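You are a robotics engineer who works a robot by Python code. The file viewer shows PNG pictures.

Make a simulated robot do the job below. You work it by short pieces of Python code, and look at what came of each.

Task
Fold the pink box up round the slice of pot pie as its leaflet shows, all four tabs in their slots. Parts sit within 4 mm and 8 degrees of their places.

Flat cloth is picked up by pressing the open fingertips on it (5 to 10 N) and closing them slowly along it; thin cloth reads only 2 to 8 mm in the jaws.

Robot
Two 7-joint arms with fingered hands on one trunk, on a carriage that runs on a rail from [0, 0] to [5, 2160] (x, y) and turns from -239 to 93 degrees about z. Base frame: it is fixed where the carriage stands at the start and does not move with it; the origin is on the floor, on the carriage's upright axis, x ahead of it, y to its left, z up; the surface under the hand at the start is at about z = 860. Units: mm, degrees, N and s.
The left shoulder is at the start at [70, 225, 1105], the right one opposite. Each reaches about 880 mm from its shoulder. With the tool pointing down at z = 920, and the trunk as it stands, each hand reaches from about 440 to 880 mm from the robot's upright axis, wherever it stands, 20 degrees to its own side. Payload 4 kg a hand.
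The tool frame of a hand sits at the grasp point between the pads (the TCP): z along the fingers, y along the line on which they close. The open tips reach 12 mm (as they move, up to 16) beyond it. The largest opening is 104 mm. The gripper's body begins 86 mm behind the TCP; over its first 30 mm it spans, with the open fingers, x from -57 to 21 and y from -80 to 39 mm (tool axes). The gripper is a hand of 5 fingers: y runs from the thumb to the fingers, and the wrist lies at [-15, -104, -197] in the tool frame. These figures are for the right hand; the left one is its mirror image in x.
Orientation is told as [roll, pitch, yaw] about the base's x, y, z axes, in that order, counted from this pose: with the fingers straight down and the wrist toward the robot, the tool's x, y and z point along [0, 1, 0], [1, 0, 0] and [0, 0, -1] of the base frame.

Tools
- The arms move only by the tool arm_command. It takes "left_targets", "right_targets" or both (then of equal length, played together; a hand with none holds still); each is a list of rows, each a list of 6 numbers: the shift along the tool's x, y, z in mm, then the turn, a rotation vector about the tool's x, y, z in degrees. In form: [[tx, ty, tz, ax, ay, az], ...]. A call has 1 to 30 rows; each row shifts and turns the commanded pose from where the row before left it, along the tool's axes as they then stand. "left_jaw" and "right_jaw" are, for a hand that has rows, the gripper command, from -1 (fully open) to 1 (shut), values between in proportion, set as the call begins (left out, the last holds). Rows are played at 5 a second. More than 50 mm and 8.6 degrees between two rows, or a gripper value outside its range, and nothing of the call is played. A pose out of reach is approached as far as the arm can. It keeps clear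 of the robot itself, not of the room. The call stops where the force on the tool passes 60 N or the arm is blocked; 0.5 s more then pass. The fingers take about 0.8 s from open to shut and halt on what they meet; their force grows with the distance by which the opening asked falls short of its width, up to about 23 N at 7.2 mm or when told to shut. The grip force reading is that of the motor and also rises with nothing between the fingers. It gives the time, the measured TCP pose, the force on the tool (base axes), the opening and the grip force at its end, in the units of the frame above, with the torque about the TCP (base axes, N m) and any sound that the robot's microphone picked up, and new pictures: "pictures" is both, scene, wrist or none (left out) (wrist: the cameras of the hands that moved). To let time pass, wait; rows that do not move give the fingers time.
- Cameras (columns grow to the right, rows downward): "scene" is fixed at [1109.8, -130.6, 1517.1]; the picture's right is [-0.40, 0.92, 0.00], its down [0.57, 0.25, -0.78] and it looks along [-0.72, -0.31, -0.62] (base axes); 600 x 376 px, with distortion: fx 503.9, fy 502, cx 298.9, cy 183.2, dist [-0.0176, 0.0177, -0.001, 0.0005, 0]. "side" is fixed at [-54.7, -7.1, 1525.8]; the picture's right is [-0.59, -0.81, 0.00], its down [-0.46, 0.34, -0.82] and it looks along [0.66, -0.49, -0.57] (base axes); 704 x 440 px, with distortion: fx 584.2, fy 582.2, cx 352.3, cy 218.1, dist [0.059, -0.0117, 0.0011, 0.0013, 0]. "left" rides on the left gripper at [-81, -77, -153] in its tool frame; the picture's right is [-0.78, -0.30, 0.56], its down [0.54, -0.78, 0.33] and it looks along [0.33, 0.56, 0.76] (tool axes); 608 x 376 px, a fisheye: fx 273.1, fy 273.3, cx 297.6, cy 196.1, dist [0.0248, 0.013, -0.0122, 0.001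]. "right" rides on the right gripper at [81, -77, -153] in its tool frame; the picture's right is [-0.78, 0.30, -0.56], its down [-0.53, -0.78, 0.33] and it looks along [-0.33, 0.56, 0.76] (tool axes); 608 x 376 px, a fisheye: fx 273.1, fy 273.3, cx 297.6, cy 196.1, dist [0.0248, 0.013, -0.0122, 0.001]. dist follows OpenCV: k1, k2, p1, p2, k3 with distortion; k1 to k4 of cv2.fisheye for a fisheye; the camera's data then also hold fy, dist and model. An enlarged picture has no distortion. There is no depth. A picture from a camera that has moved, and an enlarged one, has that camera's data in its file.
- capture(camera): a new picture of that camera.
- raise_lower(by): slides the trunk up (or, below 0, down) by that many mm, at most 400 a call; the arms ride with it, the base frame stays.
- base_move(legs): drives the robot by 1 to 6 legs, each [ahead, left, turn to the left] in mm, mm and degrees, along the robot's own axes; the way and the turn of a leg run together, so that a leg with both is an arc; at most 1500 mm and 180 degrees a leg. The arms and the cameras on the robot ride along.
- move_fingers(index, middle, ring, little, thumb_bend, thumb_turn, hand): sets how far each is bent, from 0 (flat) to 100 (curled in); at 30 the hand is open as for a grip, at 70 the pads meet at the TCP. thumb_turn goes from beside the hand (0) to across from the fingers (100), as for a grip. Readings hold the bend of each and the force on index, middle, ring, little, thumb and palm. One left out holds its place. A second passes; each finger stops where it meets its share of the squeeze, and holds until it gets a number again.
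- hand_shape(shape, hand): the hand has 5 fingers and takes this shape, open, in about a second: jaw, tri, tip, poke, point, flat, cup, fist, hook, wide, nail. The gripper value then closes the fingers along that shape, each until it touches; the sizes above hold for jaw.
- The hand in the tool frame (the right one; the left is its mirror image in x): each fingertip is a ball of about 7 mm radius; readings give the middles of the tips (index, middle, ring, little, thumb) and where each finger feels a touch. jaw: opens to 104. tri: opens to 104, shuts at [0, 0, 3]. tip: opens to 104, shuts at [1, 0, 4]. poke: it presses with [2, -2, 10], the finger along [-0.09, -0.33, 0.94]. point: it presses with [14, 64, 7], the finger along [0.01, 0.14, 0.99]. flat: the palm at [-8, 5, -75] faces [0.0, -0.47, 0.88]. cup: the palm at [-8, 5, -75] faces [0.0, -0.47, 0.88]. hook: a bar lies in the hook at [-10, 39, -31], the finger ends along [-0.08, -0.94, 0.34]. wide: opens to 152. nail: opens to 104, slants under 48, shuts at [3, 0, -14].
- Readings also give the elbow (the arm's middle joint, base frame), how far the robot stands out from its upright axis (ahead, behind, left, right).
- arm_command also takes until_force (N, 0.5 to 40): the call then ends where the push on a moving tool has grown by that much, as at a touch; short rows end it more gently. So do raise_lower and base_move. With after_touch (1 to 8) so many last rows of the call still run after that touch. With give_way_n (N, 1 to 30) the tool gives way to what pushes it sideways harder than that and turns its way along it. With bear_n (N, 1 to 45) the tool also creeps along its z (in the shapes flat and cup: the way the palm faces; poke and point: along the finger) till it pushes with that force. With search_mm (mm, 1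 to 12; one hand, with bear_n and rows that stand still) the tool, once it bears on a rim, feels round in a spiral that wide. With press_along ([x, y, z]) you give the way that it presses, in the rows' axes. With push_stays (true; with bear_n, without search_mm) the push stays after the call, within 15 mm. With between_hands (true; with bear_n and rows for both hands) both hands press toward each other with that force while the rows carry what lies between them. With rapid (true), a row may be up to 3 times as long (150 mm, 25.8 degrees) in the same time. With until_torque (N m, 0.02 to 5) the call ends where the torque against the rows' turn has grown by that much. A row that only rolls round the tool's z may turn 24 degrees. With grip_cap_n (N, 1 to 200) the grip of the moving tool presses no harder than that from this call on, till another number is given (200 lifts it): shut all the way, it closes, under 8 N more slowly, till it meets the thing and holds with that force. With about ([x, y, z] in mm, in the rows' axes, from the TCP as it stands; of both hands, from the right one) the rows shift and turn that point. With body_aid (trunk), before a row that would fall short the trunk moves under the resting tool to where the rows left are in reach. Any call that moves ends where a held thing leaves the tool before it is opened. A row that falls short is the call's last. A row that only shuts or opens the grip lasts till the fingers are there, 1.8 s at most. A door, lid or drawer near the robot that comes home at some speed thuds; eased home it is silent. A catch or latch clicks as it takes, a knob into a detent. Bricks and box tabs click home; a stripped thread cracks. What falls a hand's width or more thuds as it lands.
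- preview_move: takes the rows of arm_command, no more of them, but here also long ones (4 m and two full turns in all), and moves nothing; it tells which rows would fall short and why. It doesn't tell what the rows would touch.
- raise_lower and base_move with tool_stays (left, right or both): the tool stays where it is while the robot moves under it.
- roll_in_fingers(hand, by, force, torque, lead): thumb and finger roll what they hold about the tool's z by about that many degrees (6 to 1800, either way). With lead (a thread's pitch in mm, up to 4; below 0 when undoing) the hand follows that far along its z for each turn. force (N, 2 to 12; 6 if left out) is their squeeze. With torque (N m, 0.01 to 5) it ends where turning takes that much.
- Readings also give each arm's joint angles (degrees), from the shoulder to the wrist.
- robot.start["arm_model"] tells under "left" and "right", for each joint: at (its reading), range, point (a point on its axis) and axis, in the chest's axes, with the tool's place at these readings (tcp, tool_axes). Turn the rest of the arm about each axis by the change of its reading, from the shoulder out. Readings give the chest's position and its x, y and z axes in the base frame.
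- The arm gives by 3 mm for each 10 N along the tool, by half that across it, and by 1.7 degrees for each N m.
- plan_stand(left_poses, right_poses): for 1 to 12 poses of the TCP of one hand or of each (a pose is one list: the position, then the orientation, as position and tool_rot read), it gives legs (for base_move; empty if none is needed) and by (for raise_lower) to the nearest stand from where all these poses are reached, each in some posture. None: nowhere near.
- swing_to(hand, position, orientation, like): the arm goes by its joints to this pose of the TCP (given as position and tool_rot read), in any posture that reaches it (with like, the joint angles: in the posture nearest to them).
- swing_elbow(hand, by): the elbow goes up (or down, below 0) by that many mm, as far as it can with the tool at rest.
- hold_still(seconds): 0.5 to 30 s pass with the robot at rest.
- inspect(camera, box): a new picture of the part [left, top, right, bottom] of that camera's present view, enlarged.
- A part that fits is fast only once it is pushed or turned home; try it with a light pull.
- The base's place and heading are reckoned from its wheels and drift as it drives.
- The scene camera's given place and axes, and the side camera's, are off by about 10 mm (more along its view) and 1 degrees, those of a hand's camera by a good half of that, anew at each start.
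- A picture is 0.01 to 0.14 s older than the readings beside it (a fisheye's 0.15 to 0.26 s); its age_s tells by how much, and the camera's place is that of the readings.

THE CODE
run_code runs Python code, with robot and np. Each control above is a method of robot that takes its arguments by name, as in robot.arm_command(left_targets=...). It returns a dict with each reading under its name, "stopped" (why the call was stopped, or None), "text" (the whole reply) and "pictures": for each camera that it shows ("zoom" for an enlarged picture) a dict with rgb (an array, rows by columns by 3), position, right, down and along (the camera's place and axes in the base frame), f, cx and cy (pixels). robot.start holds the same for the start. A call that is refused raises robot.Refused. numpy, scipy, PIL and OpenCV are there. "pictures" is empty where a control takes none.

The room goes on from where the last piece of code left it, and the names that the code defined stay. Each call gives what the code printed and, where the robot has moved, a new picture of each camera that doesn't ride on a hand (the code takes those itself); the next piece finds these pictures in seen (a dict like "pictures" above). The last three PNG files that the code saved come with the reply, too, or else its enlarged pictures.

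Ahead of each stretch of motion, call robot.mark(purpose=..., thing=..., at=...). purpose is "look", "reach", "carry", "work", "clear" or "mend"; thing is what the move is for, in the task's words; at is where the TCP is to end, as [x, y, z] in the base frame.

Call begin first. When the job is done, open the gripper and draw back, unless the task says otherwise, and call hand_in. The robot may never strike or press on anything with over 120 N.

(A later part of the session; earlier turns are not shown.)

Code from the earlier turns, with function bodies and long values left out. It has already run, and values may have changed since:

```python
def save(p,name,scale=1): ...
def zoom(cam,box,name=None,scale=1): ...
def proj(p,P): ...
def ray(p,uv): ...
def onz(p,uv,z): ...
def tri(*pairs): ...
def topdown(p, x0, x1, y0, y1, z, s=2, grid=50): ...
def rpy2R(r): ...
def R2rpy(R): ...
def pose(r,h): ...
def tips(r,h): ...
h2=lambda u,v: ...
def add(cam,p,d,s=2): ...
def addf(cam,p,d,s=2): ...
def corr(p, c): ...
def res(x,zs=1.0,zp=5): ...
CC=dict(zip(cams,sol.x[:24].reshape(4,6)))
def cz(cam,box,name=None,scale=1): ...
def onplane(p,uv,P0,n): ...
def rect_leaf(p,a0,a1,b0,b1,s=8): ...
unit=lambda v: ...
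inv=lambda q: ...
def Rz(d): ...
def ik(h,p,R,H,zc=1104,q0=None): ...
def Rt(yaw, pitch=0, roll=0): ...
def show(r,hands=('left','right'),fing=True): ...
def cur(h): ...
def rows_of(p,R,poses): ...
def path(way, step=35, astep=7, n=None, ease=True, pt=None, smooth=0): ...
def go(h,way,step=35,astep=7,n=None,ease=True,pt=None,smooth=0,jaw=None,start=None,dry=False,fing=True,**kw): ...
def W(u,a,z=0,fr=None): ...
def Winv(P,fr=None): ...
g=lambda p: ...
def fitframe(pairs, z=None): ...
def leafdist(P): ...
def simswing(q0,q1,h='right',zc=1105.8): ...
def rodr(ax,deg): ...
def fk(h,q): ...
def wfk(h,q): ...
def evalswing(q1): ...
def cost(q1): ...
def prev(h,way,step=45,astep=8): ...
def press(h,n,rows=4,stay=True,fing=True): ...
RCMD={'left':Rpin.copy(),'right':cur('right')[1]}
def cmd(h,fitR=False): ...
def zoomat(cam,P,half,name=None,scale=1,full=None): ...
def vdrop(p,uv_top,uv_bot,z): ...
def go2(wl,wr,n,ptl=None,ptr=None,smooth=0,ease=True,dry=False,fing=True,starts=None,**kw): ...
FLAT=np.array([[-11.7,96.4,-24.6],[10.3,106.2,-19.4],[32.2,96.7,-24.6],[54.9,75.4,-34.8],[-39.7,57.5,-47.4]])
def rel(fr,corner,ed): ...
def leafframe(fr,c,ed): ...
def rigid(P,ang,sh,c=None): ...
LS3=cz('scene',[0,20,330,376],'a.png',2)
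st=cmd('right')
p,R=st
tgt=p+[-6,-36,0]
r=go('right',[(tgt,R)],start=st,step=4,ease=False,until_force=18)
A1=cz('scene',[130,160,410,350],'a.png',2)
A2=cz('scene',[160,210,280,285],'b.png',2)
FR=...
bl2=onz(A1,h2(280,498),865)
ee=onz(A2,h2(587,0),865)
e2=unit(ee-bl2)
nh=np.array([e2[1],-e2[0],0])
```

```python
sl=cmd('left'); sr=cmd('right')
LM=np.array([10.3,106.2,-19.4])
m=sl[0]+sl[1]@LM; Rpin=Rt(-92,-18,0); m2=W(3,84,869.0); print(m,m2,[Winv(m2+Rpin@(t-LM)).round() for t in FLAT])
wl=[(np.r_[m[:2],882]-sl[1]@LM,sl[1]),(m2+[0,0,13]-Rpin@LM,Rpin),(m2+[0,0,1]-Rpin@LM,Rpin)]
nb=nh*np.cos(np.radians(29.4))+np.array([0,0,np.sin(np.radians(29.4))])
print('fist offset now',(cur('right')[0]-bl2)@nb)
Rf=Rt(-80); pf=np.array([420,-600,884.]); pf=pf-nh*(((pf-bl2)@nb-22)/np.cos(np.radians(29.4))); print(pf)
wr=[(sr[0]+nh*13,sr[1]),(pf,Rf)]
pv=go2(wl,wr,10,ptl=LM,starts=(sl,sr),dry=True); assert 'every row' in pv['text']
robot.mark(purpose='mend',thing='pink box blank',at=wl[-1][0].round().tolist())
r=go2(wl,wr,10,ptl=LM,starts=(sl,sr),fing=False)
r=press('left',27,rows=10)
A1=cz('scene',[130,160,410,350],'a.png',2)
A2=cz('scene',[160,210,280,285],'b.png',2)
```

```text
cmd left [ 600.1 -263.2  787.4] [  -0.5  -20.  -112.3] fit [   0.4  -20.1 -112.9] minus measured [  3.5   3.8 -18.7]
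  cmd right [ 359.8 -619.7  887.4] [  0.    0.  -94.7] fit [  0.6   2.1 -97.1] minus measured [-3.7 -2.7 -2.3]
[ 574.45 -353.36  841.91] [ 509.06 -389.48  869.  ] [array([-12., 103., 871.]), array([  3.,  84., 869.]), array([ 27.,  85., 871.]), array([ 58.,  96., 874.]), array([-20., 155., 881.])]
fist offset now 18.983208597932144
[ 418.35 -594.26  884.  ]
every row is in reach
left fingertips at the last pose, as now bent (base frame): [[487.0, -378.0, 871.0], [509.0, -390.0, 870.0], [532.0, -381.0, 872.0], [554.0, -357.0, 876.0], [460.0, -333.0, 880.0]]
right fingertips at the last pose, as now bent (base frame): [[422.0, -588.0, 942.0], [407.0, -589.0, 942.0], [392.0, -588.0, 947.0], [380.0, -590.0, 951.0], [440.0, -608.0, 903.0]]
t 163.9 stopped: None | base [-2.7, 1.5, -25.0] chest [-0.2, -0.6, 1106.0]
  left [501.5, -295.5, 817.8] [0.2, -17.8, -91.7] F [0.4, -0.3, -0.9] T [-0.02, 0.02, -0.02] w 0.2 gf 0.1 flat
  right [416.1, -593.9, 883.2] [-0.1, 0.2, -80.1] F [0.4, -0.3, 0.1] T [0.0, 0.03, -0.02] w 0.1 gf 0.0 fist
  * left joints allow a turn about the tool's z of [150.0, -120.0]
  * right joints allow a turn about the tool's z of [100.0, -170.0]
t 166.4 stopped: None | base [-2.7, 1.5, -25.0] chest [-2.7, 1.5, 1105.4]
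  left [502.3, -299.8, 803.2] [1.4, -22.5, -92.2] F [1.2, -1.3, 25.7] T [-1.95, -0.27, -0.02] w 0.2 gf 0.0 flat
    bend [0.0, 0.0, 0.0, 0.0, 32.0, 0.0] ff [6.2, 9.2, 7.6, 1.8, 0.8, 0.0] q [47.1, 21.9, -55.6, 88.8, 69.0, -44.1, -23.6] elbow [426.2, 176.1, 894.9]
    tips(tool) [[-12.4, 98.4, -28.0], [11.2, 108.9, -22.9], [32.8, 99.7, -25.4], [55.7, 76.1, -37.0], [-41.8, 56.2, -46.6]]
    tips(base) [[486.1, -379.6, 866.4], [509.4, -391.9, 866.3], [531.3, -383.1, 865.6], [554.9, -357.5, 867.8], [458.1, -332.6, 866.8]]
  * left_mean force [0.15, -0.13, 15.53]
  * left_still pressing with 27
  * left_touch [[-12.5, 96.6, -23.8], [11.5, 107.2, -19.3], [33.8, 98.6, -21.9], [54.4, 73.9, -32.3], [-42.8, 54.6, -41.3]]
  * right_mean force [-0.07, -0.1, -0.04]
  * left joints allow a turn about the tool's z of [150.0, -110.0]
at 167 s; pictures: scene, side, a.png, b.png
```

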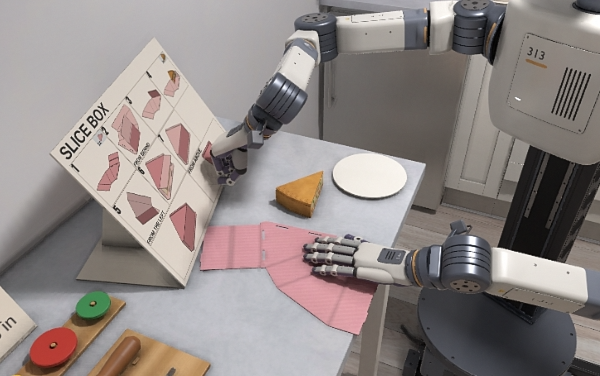

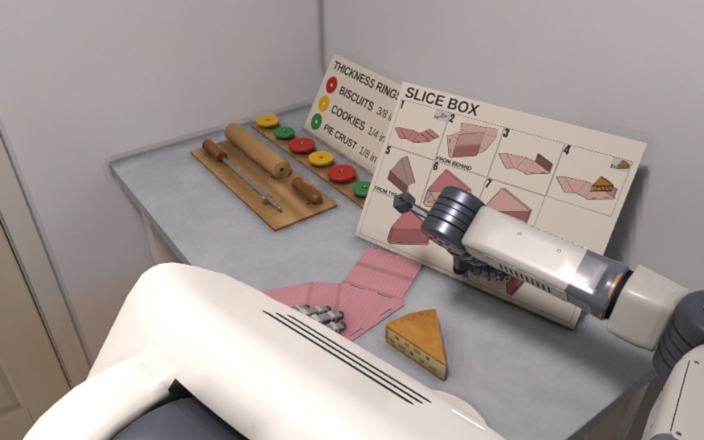

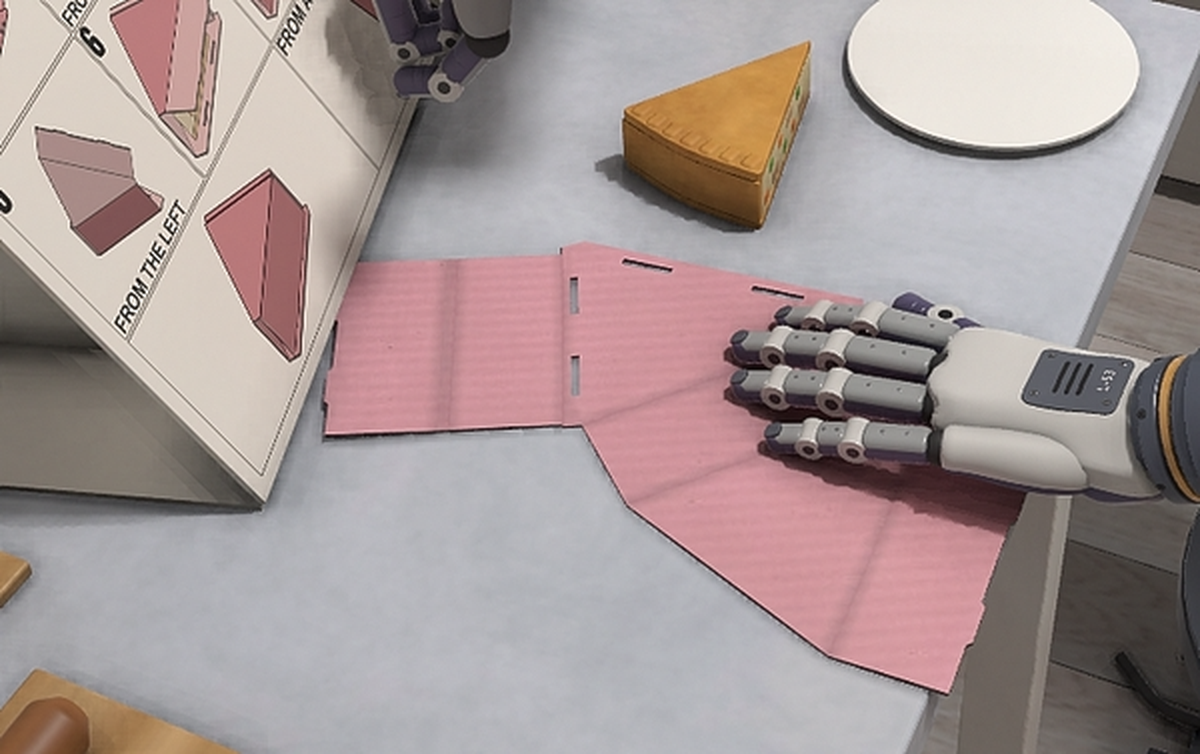

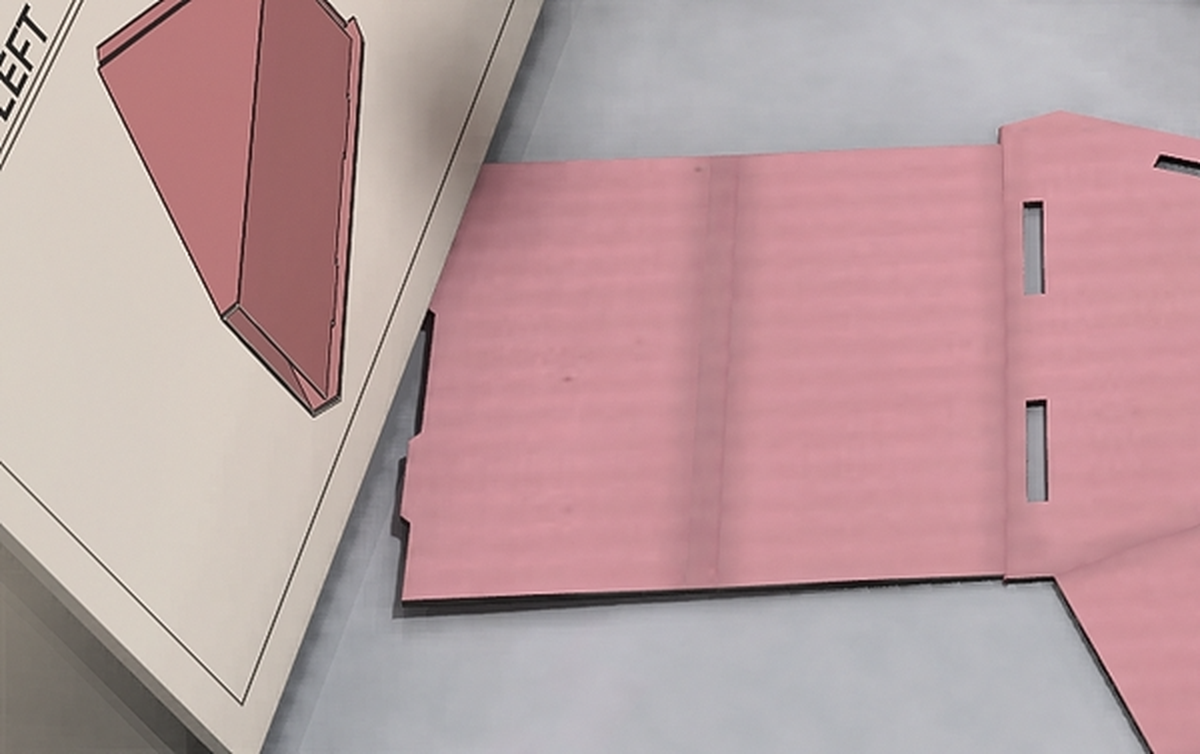

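```python
FR=fitframe({k:onz(A2,h2(*uv),863.1) for k,uv in dict(B2=(1055,577),B1=(1003,578),B4=(1061,111),S1=(1037,451),S2=(1034,247)).items()}|{k:onz(A1,h2(*uv),863.1) for k,uv in dict(F1=(949,690),L1=(828,655),W1=(628,505),S3=(647,265),S4=(777.5,292)).items()})
bl2=onz(A1,h2(263,506),865); ee=onz(A2,h2(543,0),865); e2=unit(ee-bl2); nh=np.array([e2[1],-e2[0],0]); print(bl2,e2,np.degrees(np.arctan2(-e2[1],-e2[0]))); rel(FR,bl2,e2)
print('barb',W(-15,-104),'depth',-(W(-15,-103.5,865)-bl2)@nh,'tab far end depth',-(W(-37,-106,865)-bl2)@nh,'rear right corner',bl2+415*e2-186*nh, 'corner',W(-55,-103.5))
B3_=zoomat('side',W(-10,-90,863),58,'c.png',2)
```

```text
frame [ 532.16 -473.61] 27.82 res [0.8 0.5 1.2 0.5 0.5 1.3 0.8 0.4 0.9 0.7]
[ 672.85 -542.13  865.  ] [-0.96 -0.29  0.  ] 16.882994271425062
leaflet corner in blank frame [  92.5 -126.3] edge angle -10.9 corner depth 5.6 A1 depth -15.2
barb [ 567.43 -572.59    0.  ] depth -1.9639916852782915 tab far end depth 4.664359247542804 rear right corner [ 329.76 -840.64  865.  ] corner [ 531.82 -590.81    0.  ]
at 169 s; pictures: c.png
```

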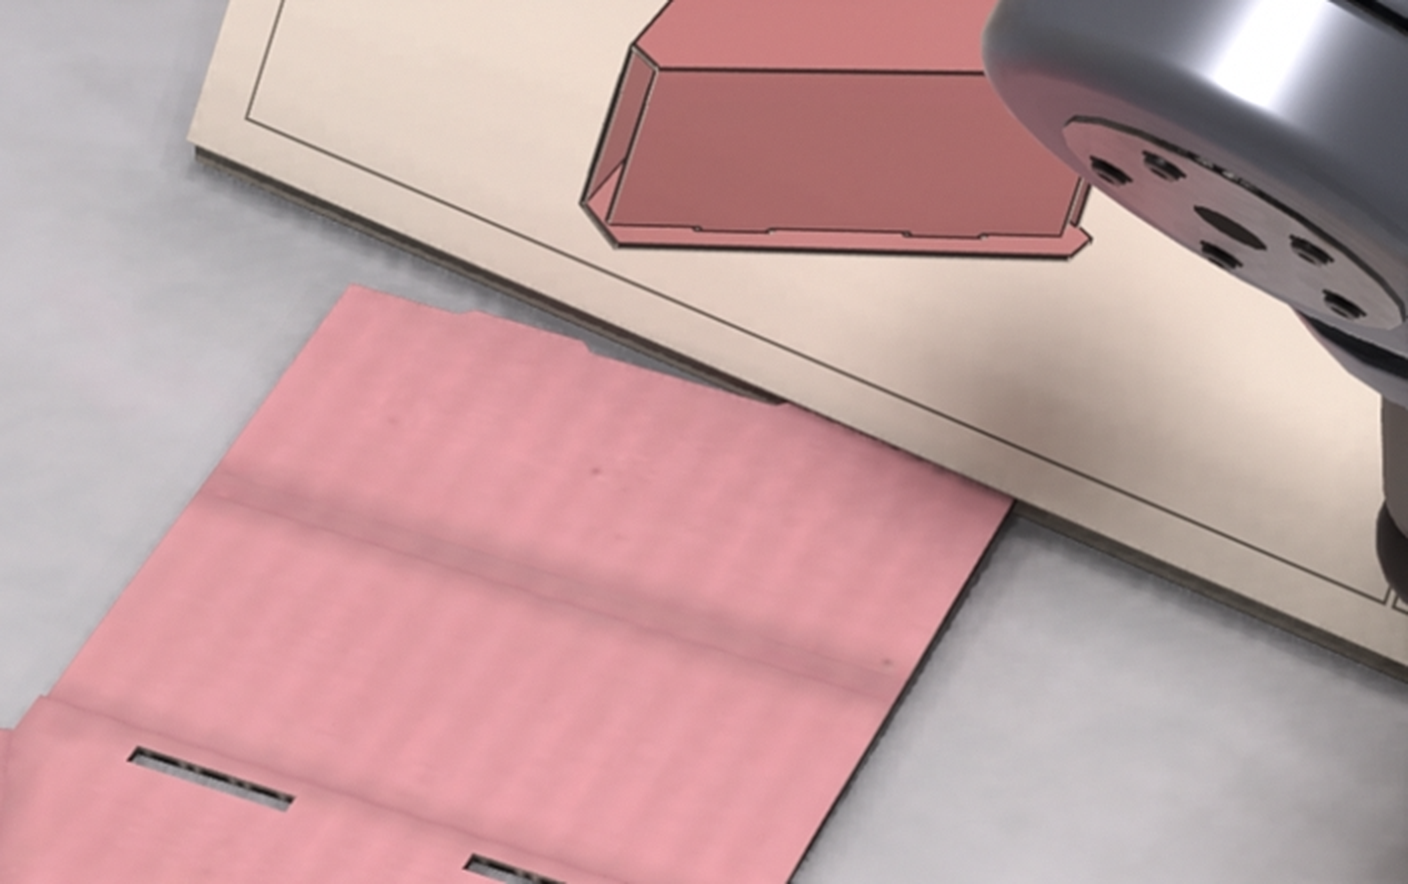

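```python
nb=nh*np.cos(np.radians(29.4))+np.array([0,0,np.sin(np.radians(29.4))])
Rf=Rt(-80,-8); pf=np.array([572,-550,873.]); pf=pf-nh*(((pf-bl2)@nb-17)/np.cos(np.radians(29.4))); print(pf)
p,R=cur('right')
way=[((p+pf)/2+nh*8+[0,0,6],Rf),(pf,Rf)]
pv=go('right',way+[(pf-nh*30,Rf)],step=28,dry=True); assert 'every row' in pv['text']
robot.mark(purpose='mend',thing='leaflet',at=(pf-nh*28).round().tolist())
r=go('right',way,step=28,smooth=1,fing=False); RCMD['right']=Rf
r=go('right',[(pf+[2,-30,0],Rf)],start=(pf,Rf),step=3,ease=False,until_force=24); show(r,('left',),False)
A1=cz('scene',[130,160,410,350],'a.png',2)
B3_=zoomat('side',W(-10,-90,863),70,'c.png',2)
```

```text
[ 573.96 -556.46  873.  ]
9 every row is in reach
right fingertips at the last pose, as now bent (base frame): [[588.0, -570.0, 926.0], [573.0, -572.0, 926.0], [558.0, -571.0, 931.0], [546.0, -573.0, 935.0], [608.0, -596.0, 892.0]]
t 174.4 stopped: None | base [-2.7, 1.5, -25.0] chest [-2.3, 1.5, 1104.6]
  right [577.1, -555.4, 870.9] [-0.4, -8.1, -79.6] F [-0.7, 1.3, -0.3] T [-0.03, -0.03, 0.02] w 0.1 gf 0.1 fist
  * left_still pressing with 27
  * left_touch [[-11.6, 94.4, -21.4], [10.9, 103.8, -16.1], [33.0, 95.0, -18.6], None, None]
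  * right joints allow a turn about the tool's z of [30.0, -120.0]
t 176.8 stopped: stopped in row 9 (right hand): the force on the tool changed by as much as was asked; the commanded pose now lies on the row's line, as far along as the tool got | base [-2.7, 1.4, -25.0] chest [-4.2, 3.9, 1104.1]
  right [580.5, -559.6, 874.3] [0.6, -8.3, -78.0] F [-6.4, 14.1, 3.2] T [-0.24, -0.13, 0.14] w 0.1 gf 0.0 fist
    bend [100.0, 100.0, 100.0, 100.0, 85.0, 85.0] ff [0.0, 0.1, 0.1, 0.1, 13.4, 0.0] q [82.4, 20.3, -84.3, 52.8, 37.4, -85.3, 88.3] elbow [221.8, -460.4, 1065.3]
    tips(tool) [[4.9, -6.3, -57.8], [-9.9, -7.0, -57.5], [-25.2, -10.6, -62.9], [-37.4, -9.8, -67.1], [18.5, 18.2, -19.2]]
    tips(base) [[581.7, -544.4, 930.6], [567.1, -546.9, 930.1], [551.1, -545.9, 934.7], [539.2, -548.6, 938.9], [601.6, -570.7, 896.1]]
  * left_still pressing with 27
  * left_touch [[-12.1, 95.1, -21.3], [9.7, 104.4, -16.0], [31.1, 94.4, -20.0], None, None]
  * right_touch [None, None, None, None, [15.3, 24.4, -11.0]]
  * right joints allow a turn about the tool's z of [20.0, -110.0]
  * stopped in row 9 (right hand) the force on the tool changed by as much as was asked; the commanded pose now lies on the row's line, as far along as the tool got
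t 176.8 stopped: stopped in row 9 (right hand): the force on the tool changed by as much as was asked; the commanded pose now lies on the row's line, as far along as the tool got | base [-2.7, 1.4, -25.0] chest [-4.2, 3.9, 1104.1]
  left [500.9, -298.6, 805.8] [1.1, -23.3, -91.7] F [1.4, -3.2, 26.3] T [-2.01, -0.01, 0.07] w 0.1 gf 0.1 flat
  * left_still pressing with 27
  * left_touch [[-12.1, 95.1, -21.3], [9.7, 104.4, -16.0], [31.1, 94.4, -20.0], None, None]
  * right_touch [None, None, None, None, [15.3, 24.4, -11.0]]
  * right joints allow a turn about the tool's z of [20.0, -110.0]
  * stopped in row 9 (right hand) the force on the tool changed by as much as was asked; the commanded pose now lies on the row's line, as far along as the tool got
at 177 s; pictures: scene, side, a.png, c.png
```

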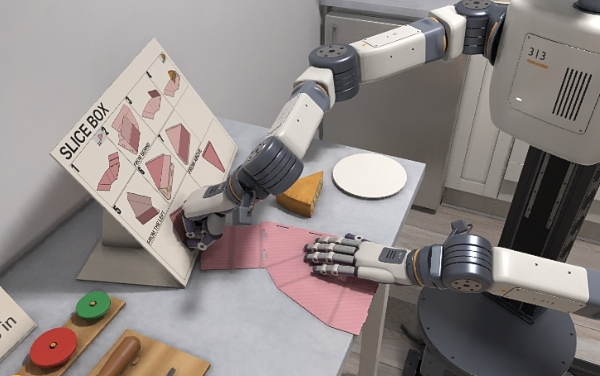

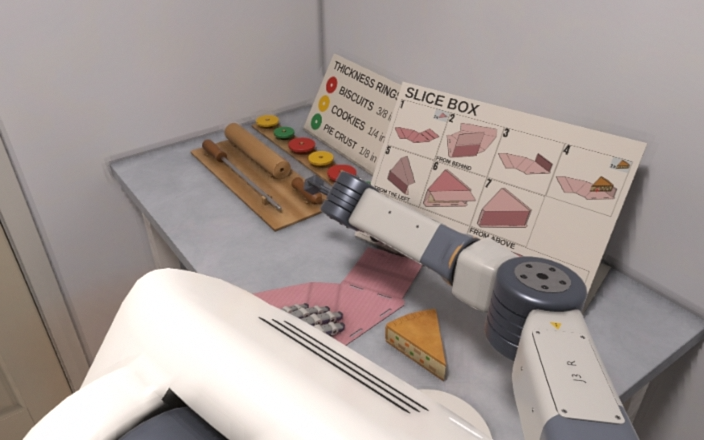

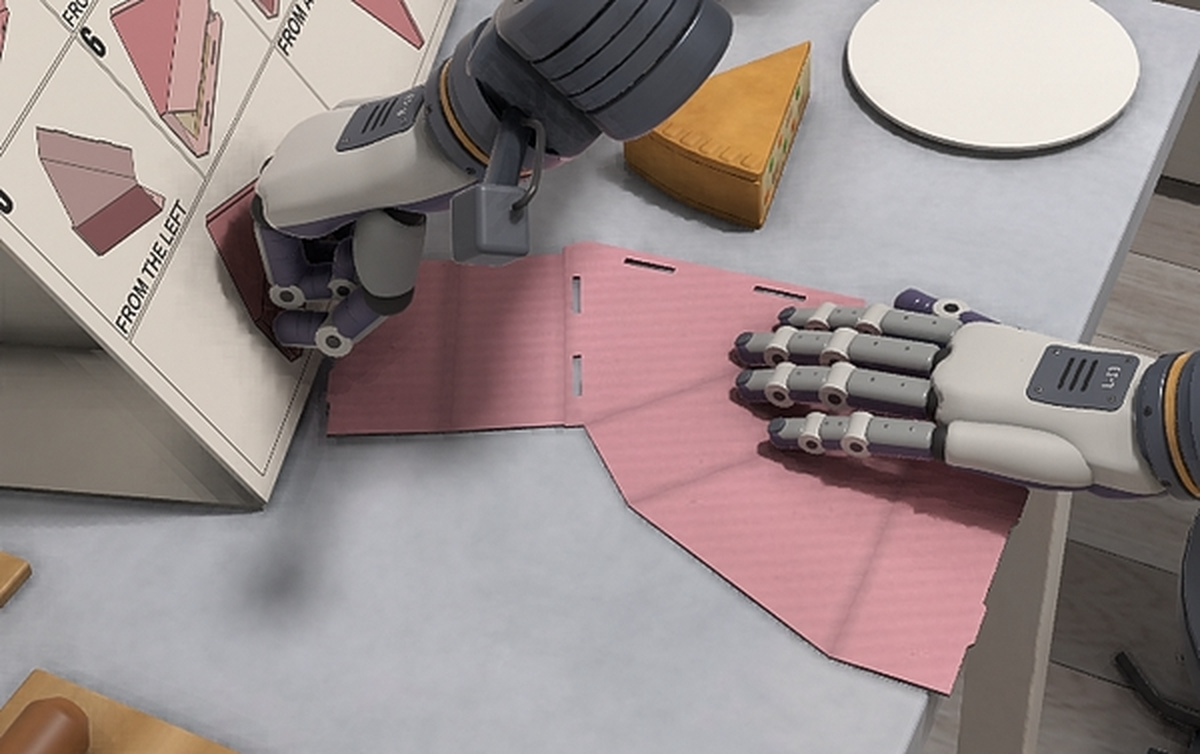

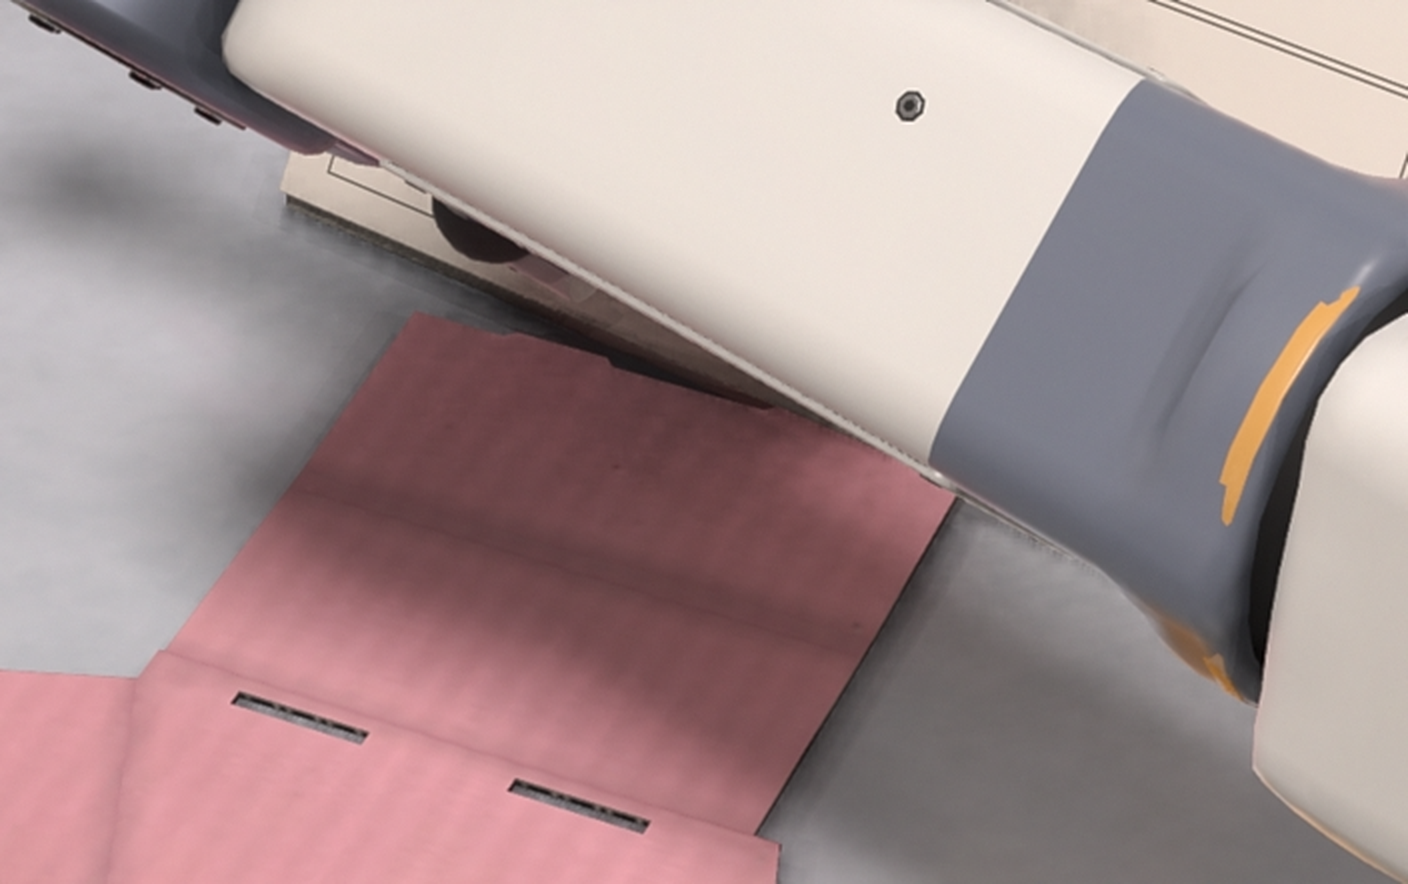

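```python
RC=corr(robot.capture(camera='right')['pictures']['right'],CC['right']); save(RC,'a.png',2)
B2_=zoomat('left',W(-40,-103,863),25,'b.png',2)
B3_=zoomat('side',[330,-800,880],110,'c.png',2)
```

```text
at 177 s; pictures: a.png, b.png, c.png
```

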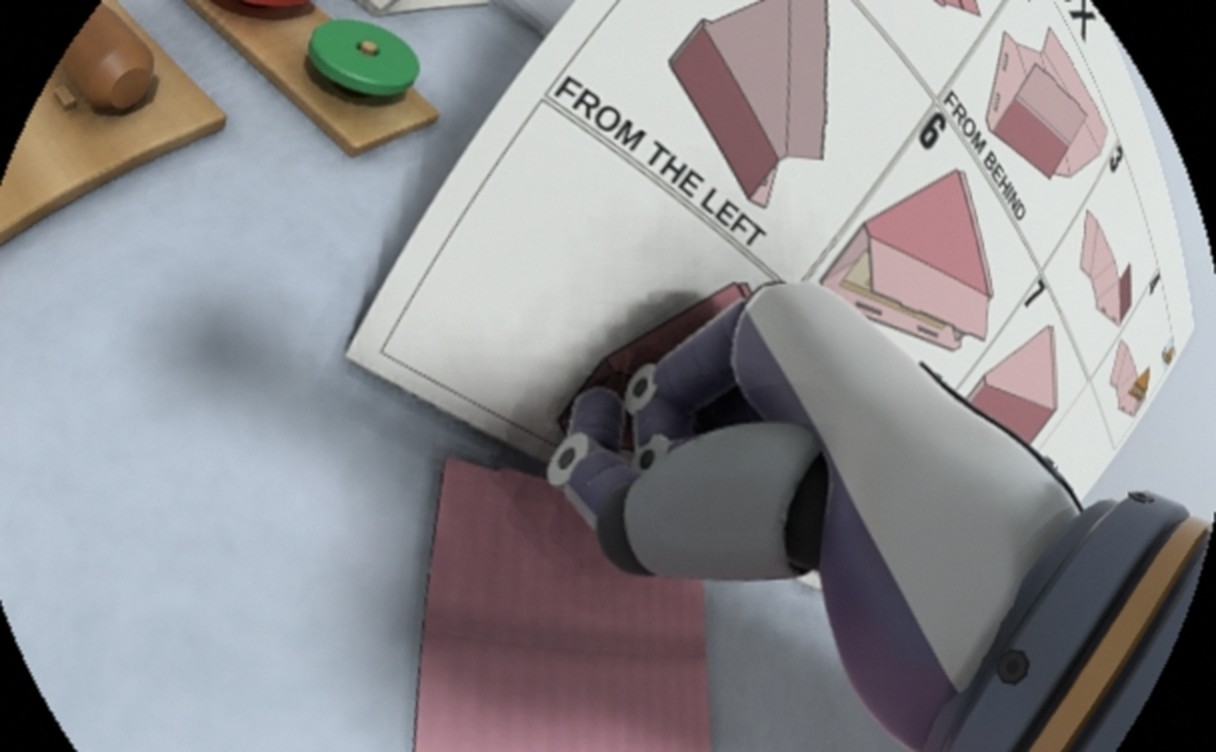

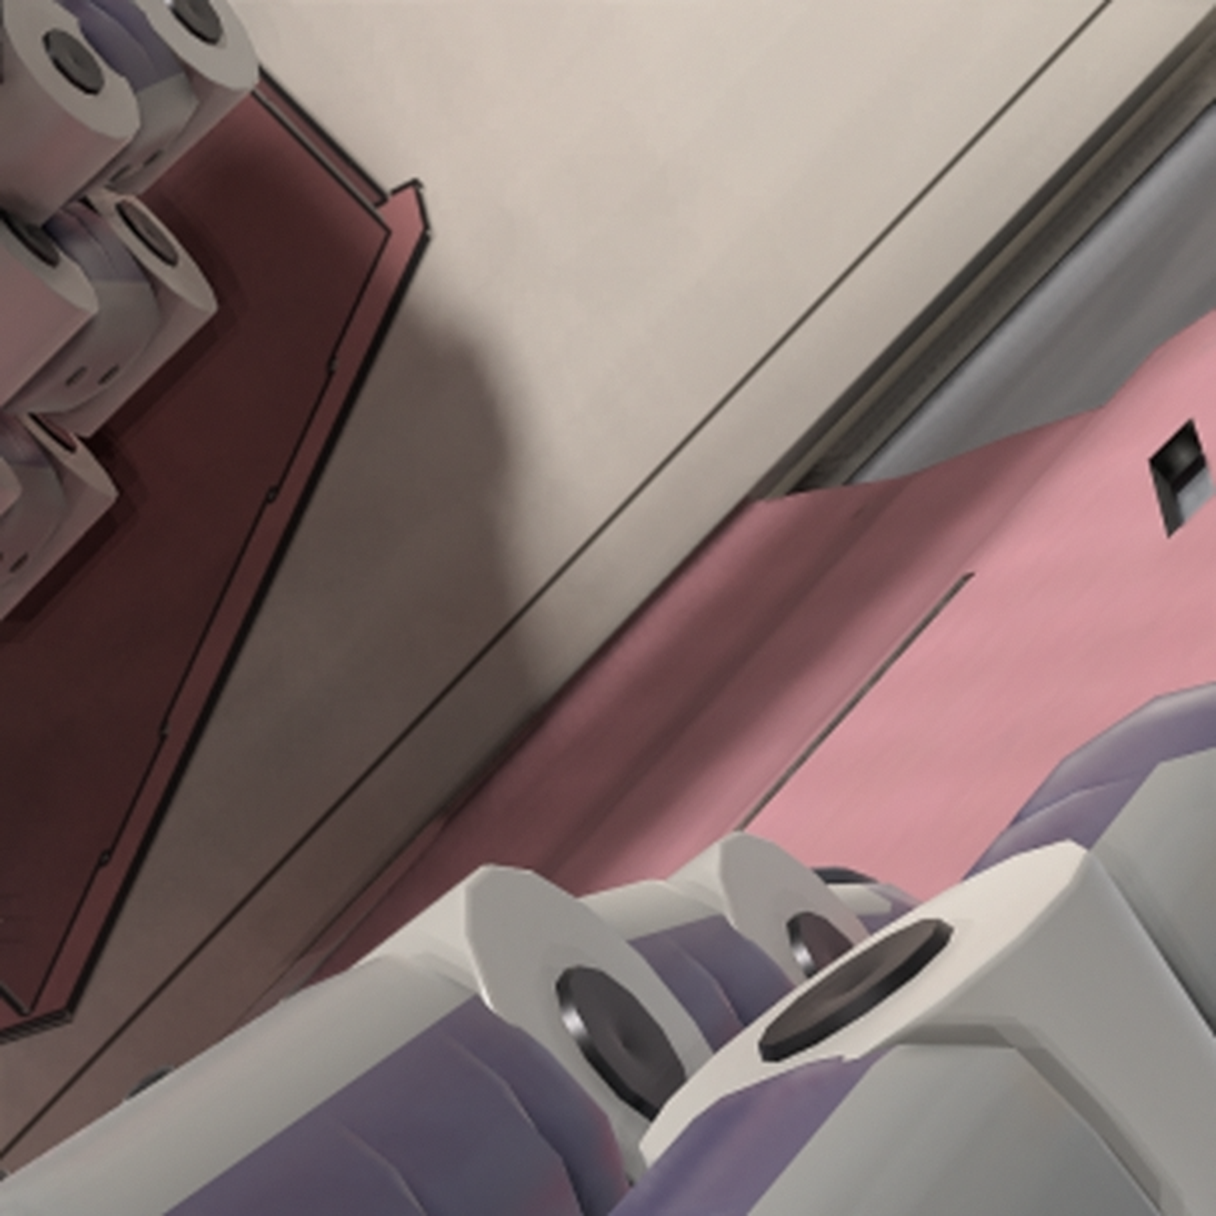

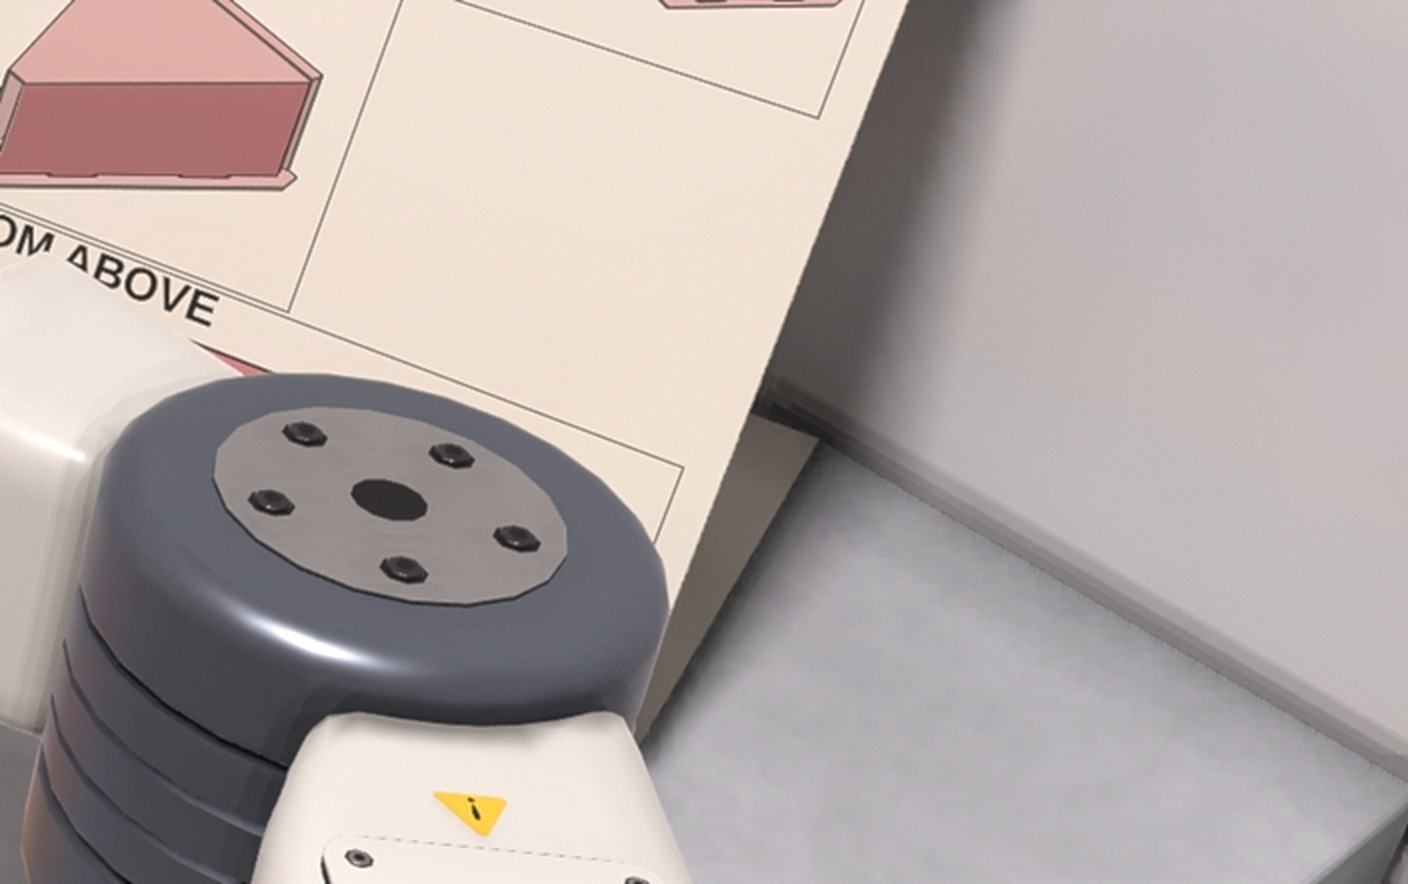

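```python
st=cmd('right'); p,R=cur('right')
Rf=Rt(-80,-12)
pa=p+nh*9; pb=pa-e2*44+[0,0,-2]
tgt=pb+[0,-42,0]
pv=go('right',[(pa,R),(pb,Rf),(tgt,Rf)],start=st,step=20,dry=True); print(pb,tgt)
```

```text
cmd right [ 580.5 -566.2  873.4] [ -0.  -8. -80.] fit [  1.1  -6.9 -79.5] minus measured [-0.  -6.6 -0.9]
7 every row is in reach
right fingertips at the last pose, as now bent (base frame): [[622.0, -560.0, 927.0], [607.0, -562.0, 927.0], [591.0, -562.0, 932.0], [579.0, -563.0, 935.0], [642.0, -589.0, 894.0]]
[ 619.99 -538.21  872.3 ] [ 619.99 -580.21  872.3 ]
at 177 s; pictures: scene, side
```

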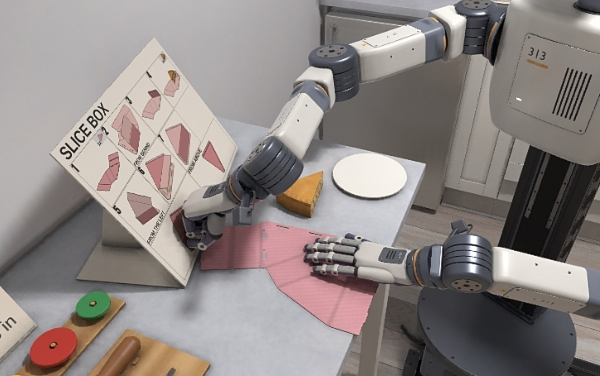

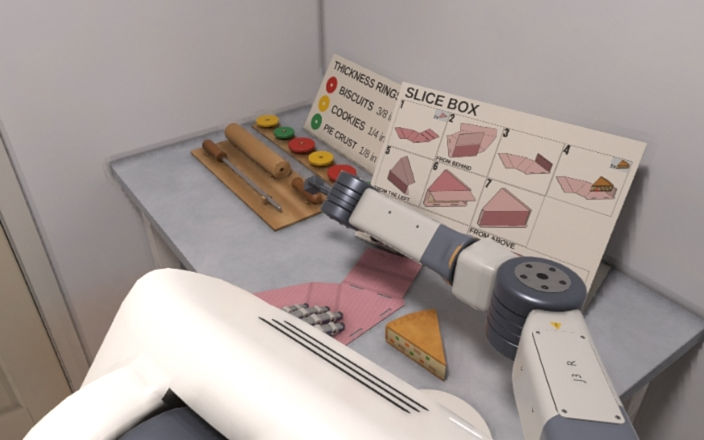

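```python
robot.mark(purpose='mend',thing='leaflet',at=(pb+[0,-28,0]).round().tolist())
r=go('right',[(pa,R),(pb,Rf)],start=st,step=18,smooth=1,fing=False); RCMD['right']=Rf
r=go('right',[(pb+[0,-28,0],Rf)],start=(pb,Rf),step=3,ease=False,until_force=24); show(r,('left',),False)
A1=cz('scene',[130,160,410,350],'a.png',2)
B2_=zoomat('left',W(-40,-103,863),25,'b.png',2)
B3_=zoomat('side',W(-10,-90,863),70,'c.png',2)
```

```text
t 178.3 stopped: None | base [-2.7, 1.5, -25.0] chest [-1.8, 1.4, 1103.5]
  right [619.6, -538.5, 873.5] [0.2, -12.2, -78.6] F [0.6, 0.8, 0.6] T [-0.03, 0.01, 0.02] w 0.1 gf 0.1 fist
  * left_still pressing with 27
  * left_touch [[-12.3, 94.6, -20.9], [10.8, 104.0, -15.7], [32.3, 95.4, -19.5], None, None]
  * right joints allow a turn about the tool's z of [10.0, -110.0]
t 180.9 stopped: None | base [-2.7, 1.5, -25.0] chest [-3.5, 4.1, 1103.9]
  right [620.3, -557.0, 876.3] [0.7, -12.7, -77.7] F [-8.2, 17.6, 6.3] T [-0.34, -0.24, 0.23] w 0.1 gf 0.1 fist
    bend [100.0, 100.0, 100.0, 100.0, 84.0, 85.0] ff [0.0, 0.0, 0.0, 0.0, 19.3, 0.0] q [82.6, 10.0, -84.6, 36.3, 33.2, -79.1, 85.9] elbow [257.7, -410.1, 1063.8]
    tips(tool) [[4.9, -6.3, -57.8], [-9.9, -7.0, -57.5], [-25.2, -10.6, -62.9], [-37.4, -9.8, -67.1], [19.1, 13.5, -16.9]]
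    tips(base) [[620.4, -537.7, 931.4], [605.8, -540.3, 930.7], [589.8, -539.0, 935.0], [577.8, -541.5, 939.2], [640.8, -562.2, 896.0]]
  * left_still pressing with 27
  * left_touch [[-10.9, 95.6, -22.1], [12.0, 106.2, -17.5], [33.5, 97.6, -20.4], None, None]
  * right_touch [None, None, None, None, [15.7, 18.6, -8.3]]
  * right joints allow a turn about the tool's z of [10.0, -100.0]
t 180.9 stopped: None | base [-2.7, 1.5, -25.0] chest [-3.5, 4.1, 1103.9]
  left [502.1, -298.9, 805.7] [0.7, -22.9, -91.3] F [1.8, -6.2, 25.5] T [-1.85, 0.15, 0.23] w 0.1 gf 0.1 flat
  * left_still pressing with 27
  * left_touch [[-10.9, 95.6, -22.1], [12.0, 106.2, -17.5], [33.5, 97.6, -20.4], None, None]
  * right_touch [None, None, None, None, [15.7, 18.6, -8.3]]
  * right joints allow a turn about the tool's z of [10.0, -100.0]
at 181 s; pictures: scene, side, a.png, b.png, c.png
```

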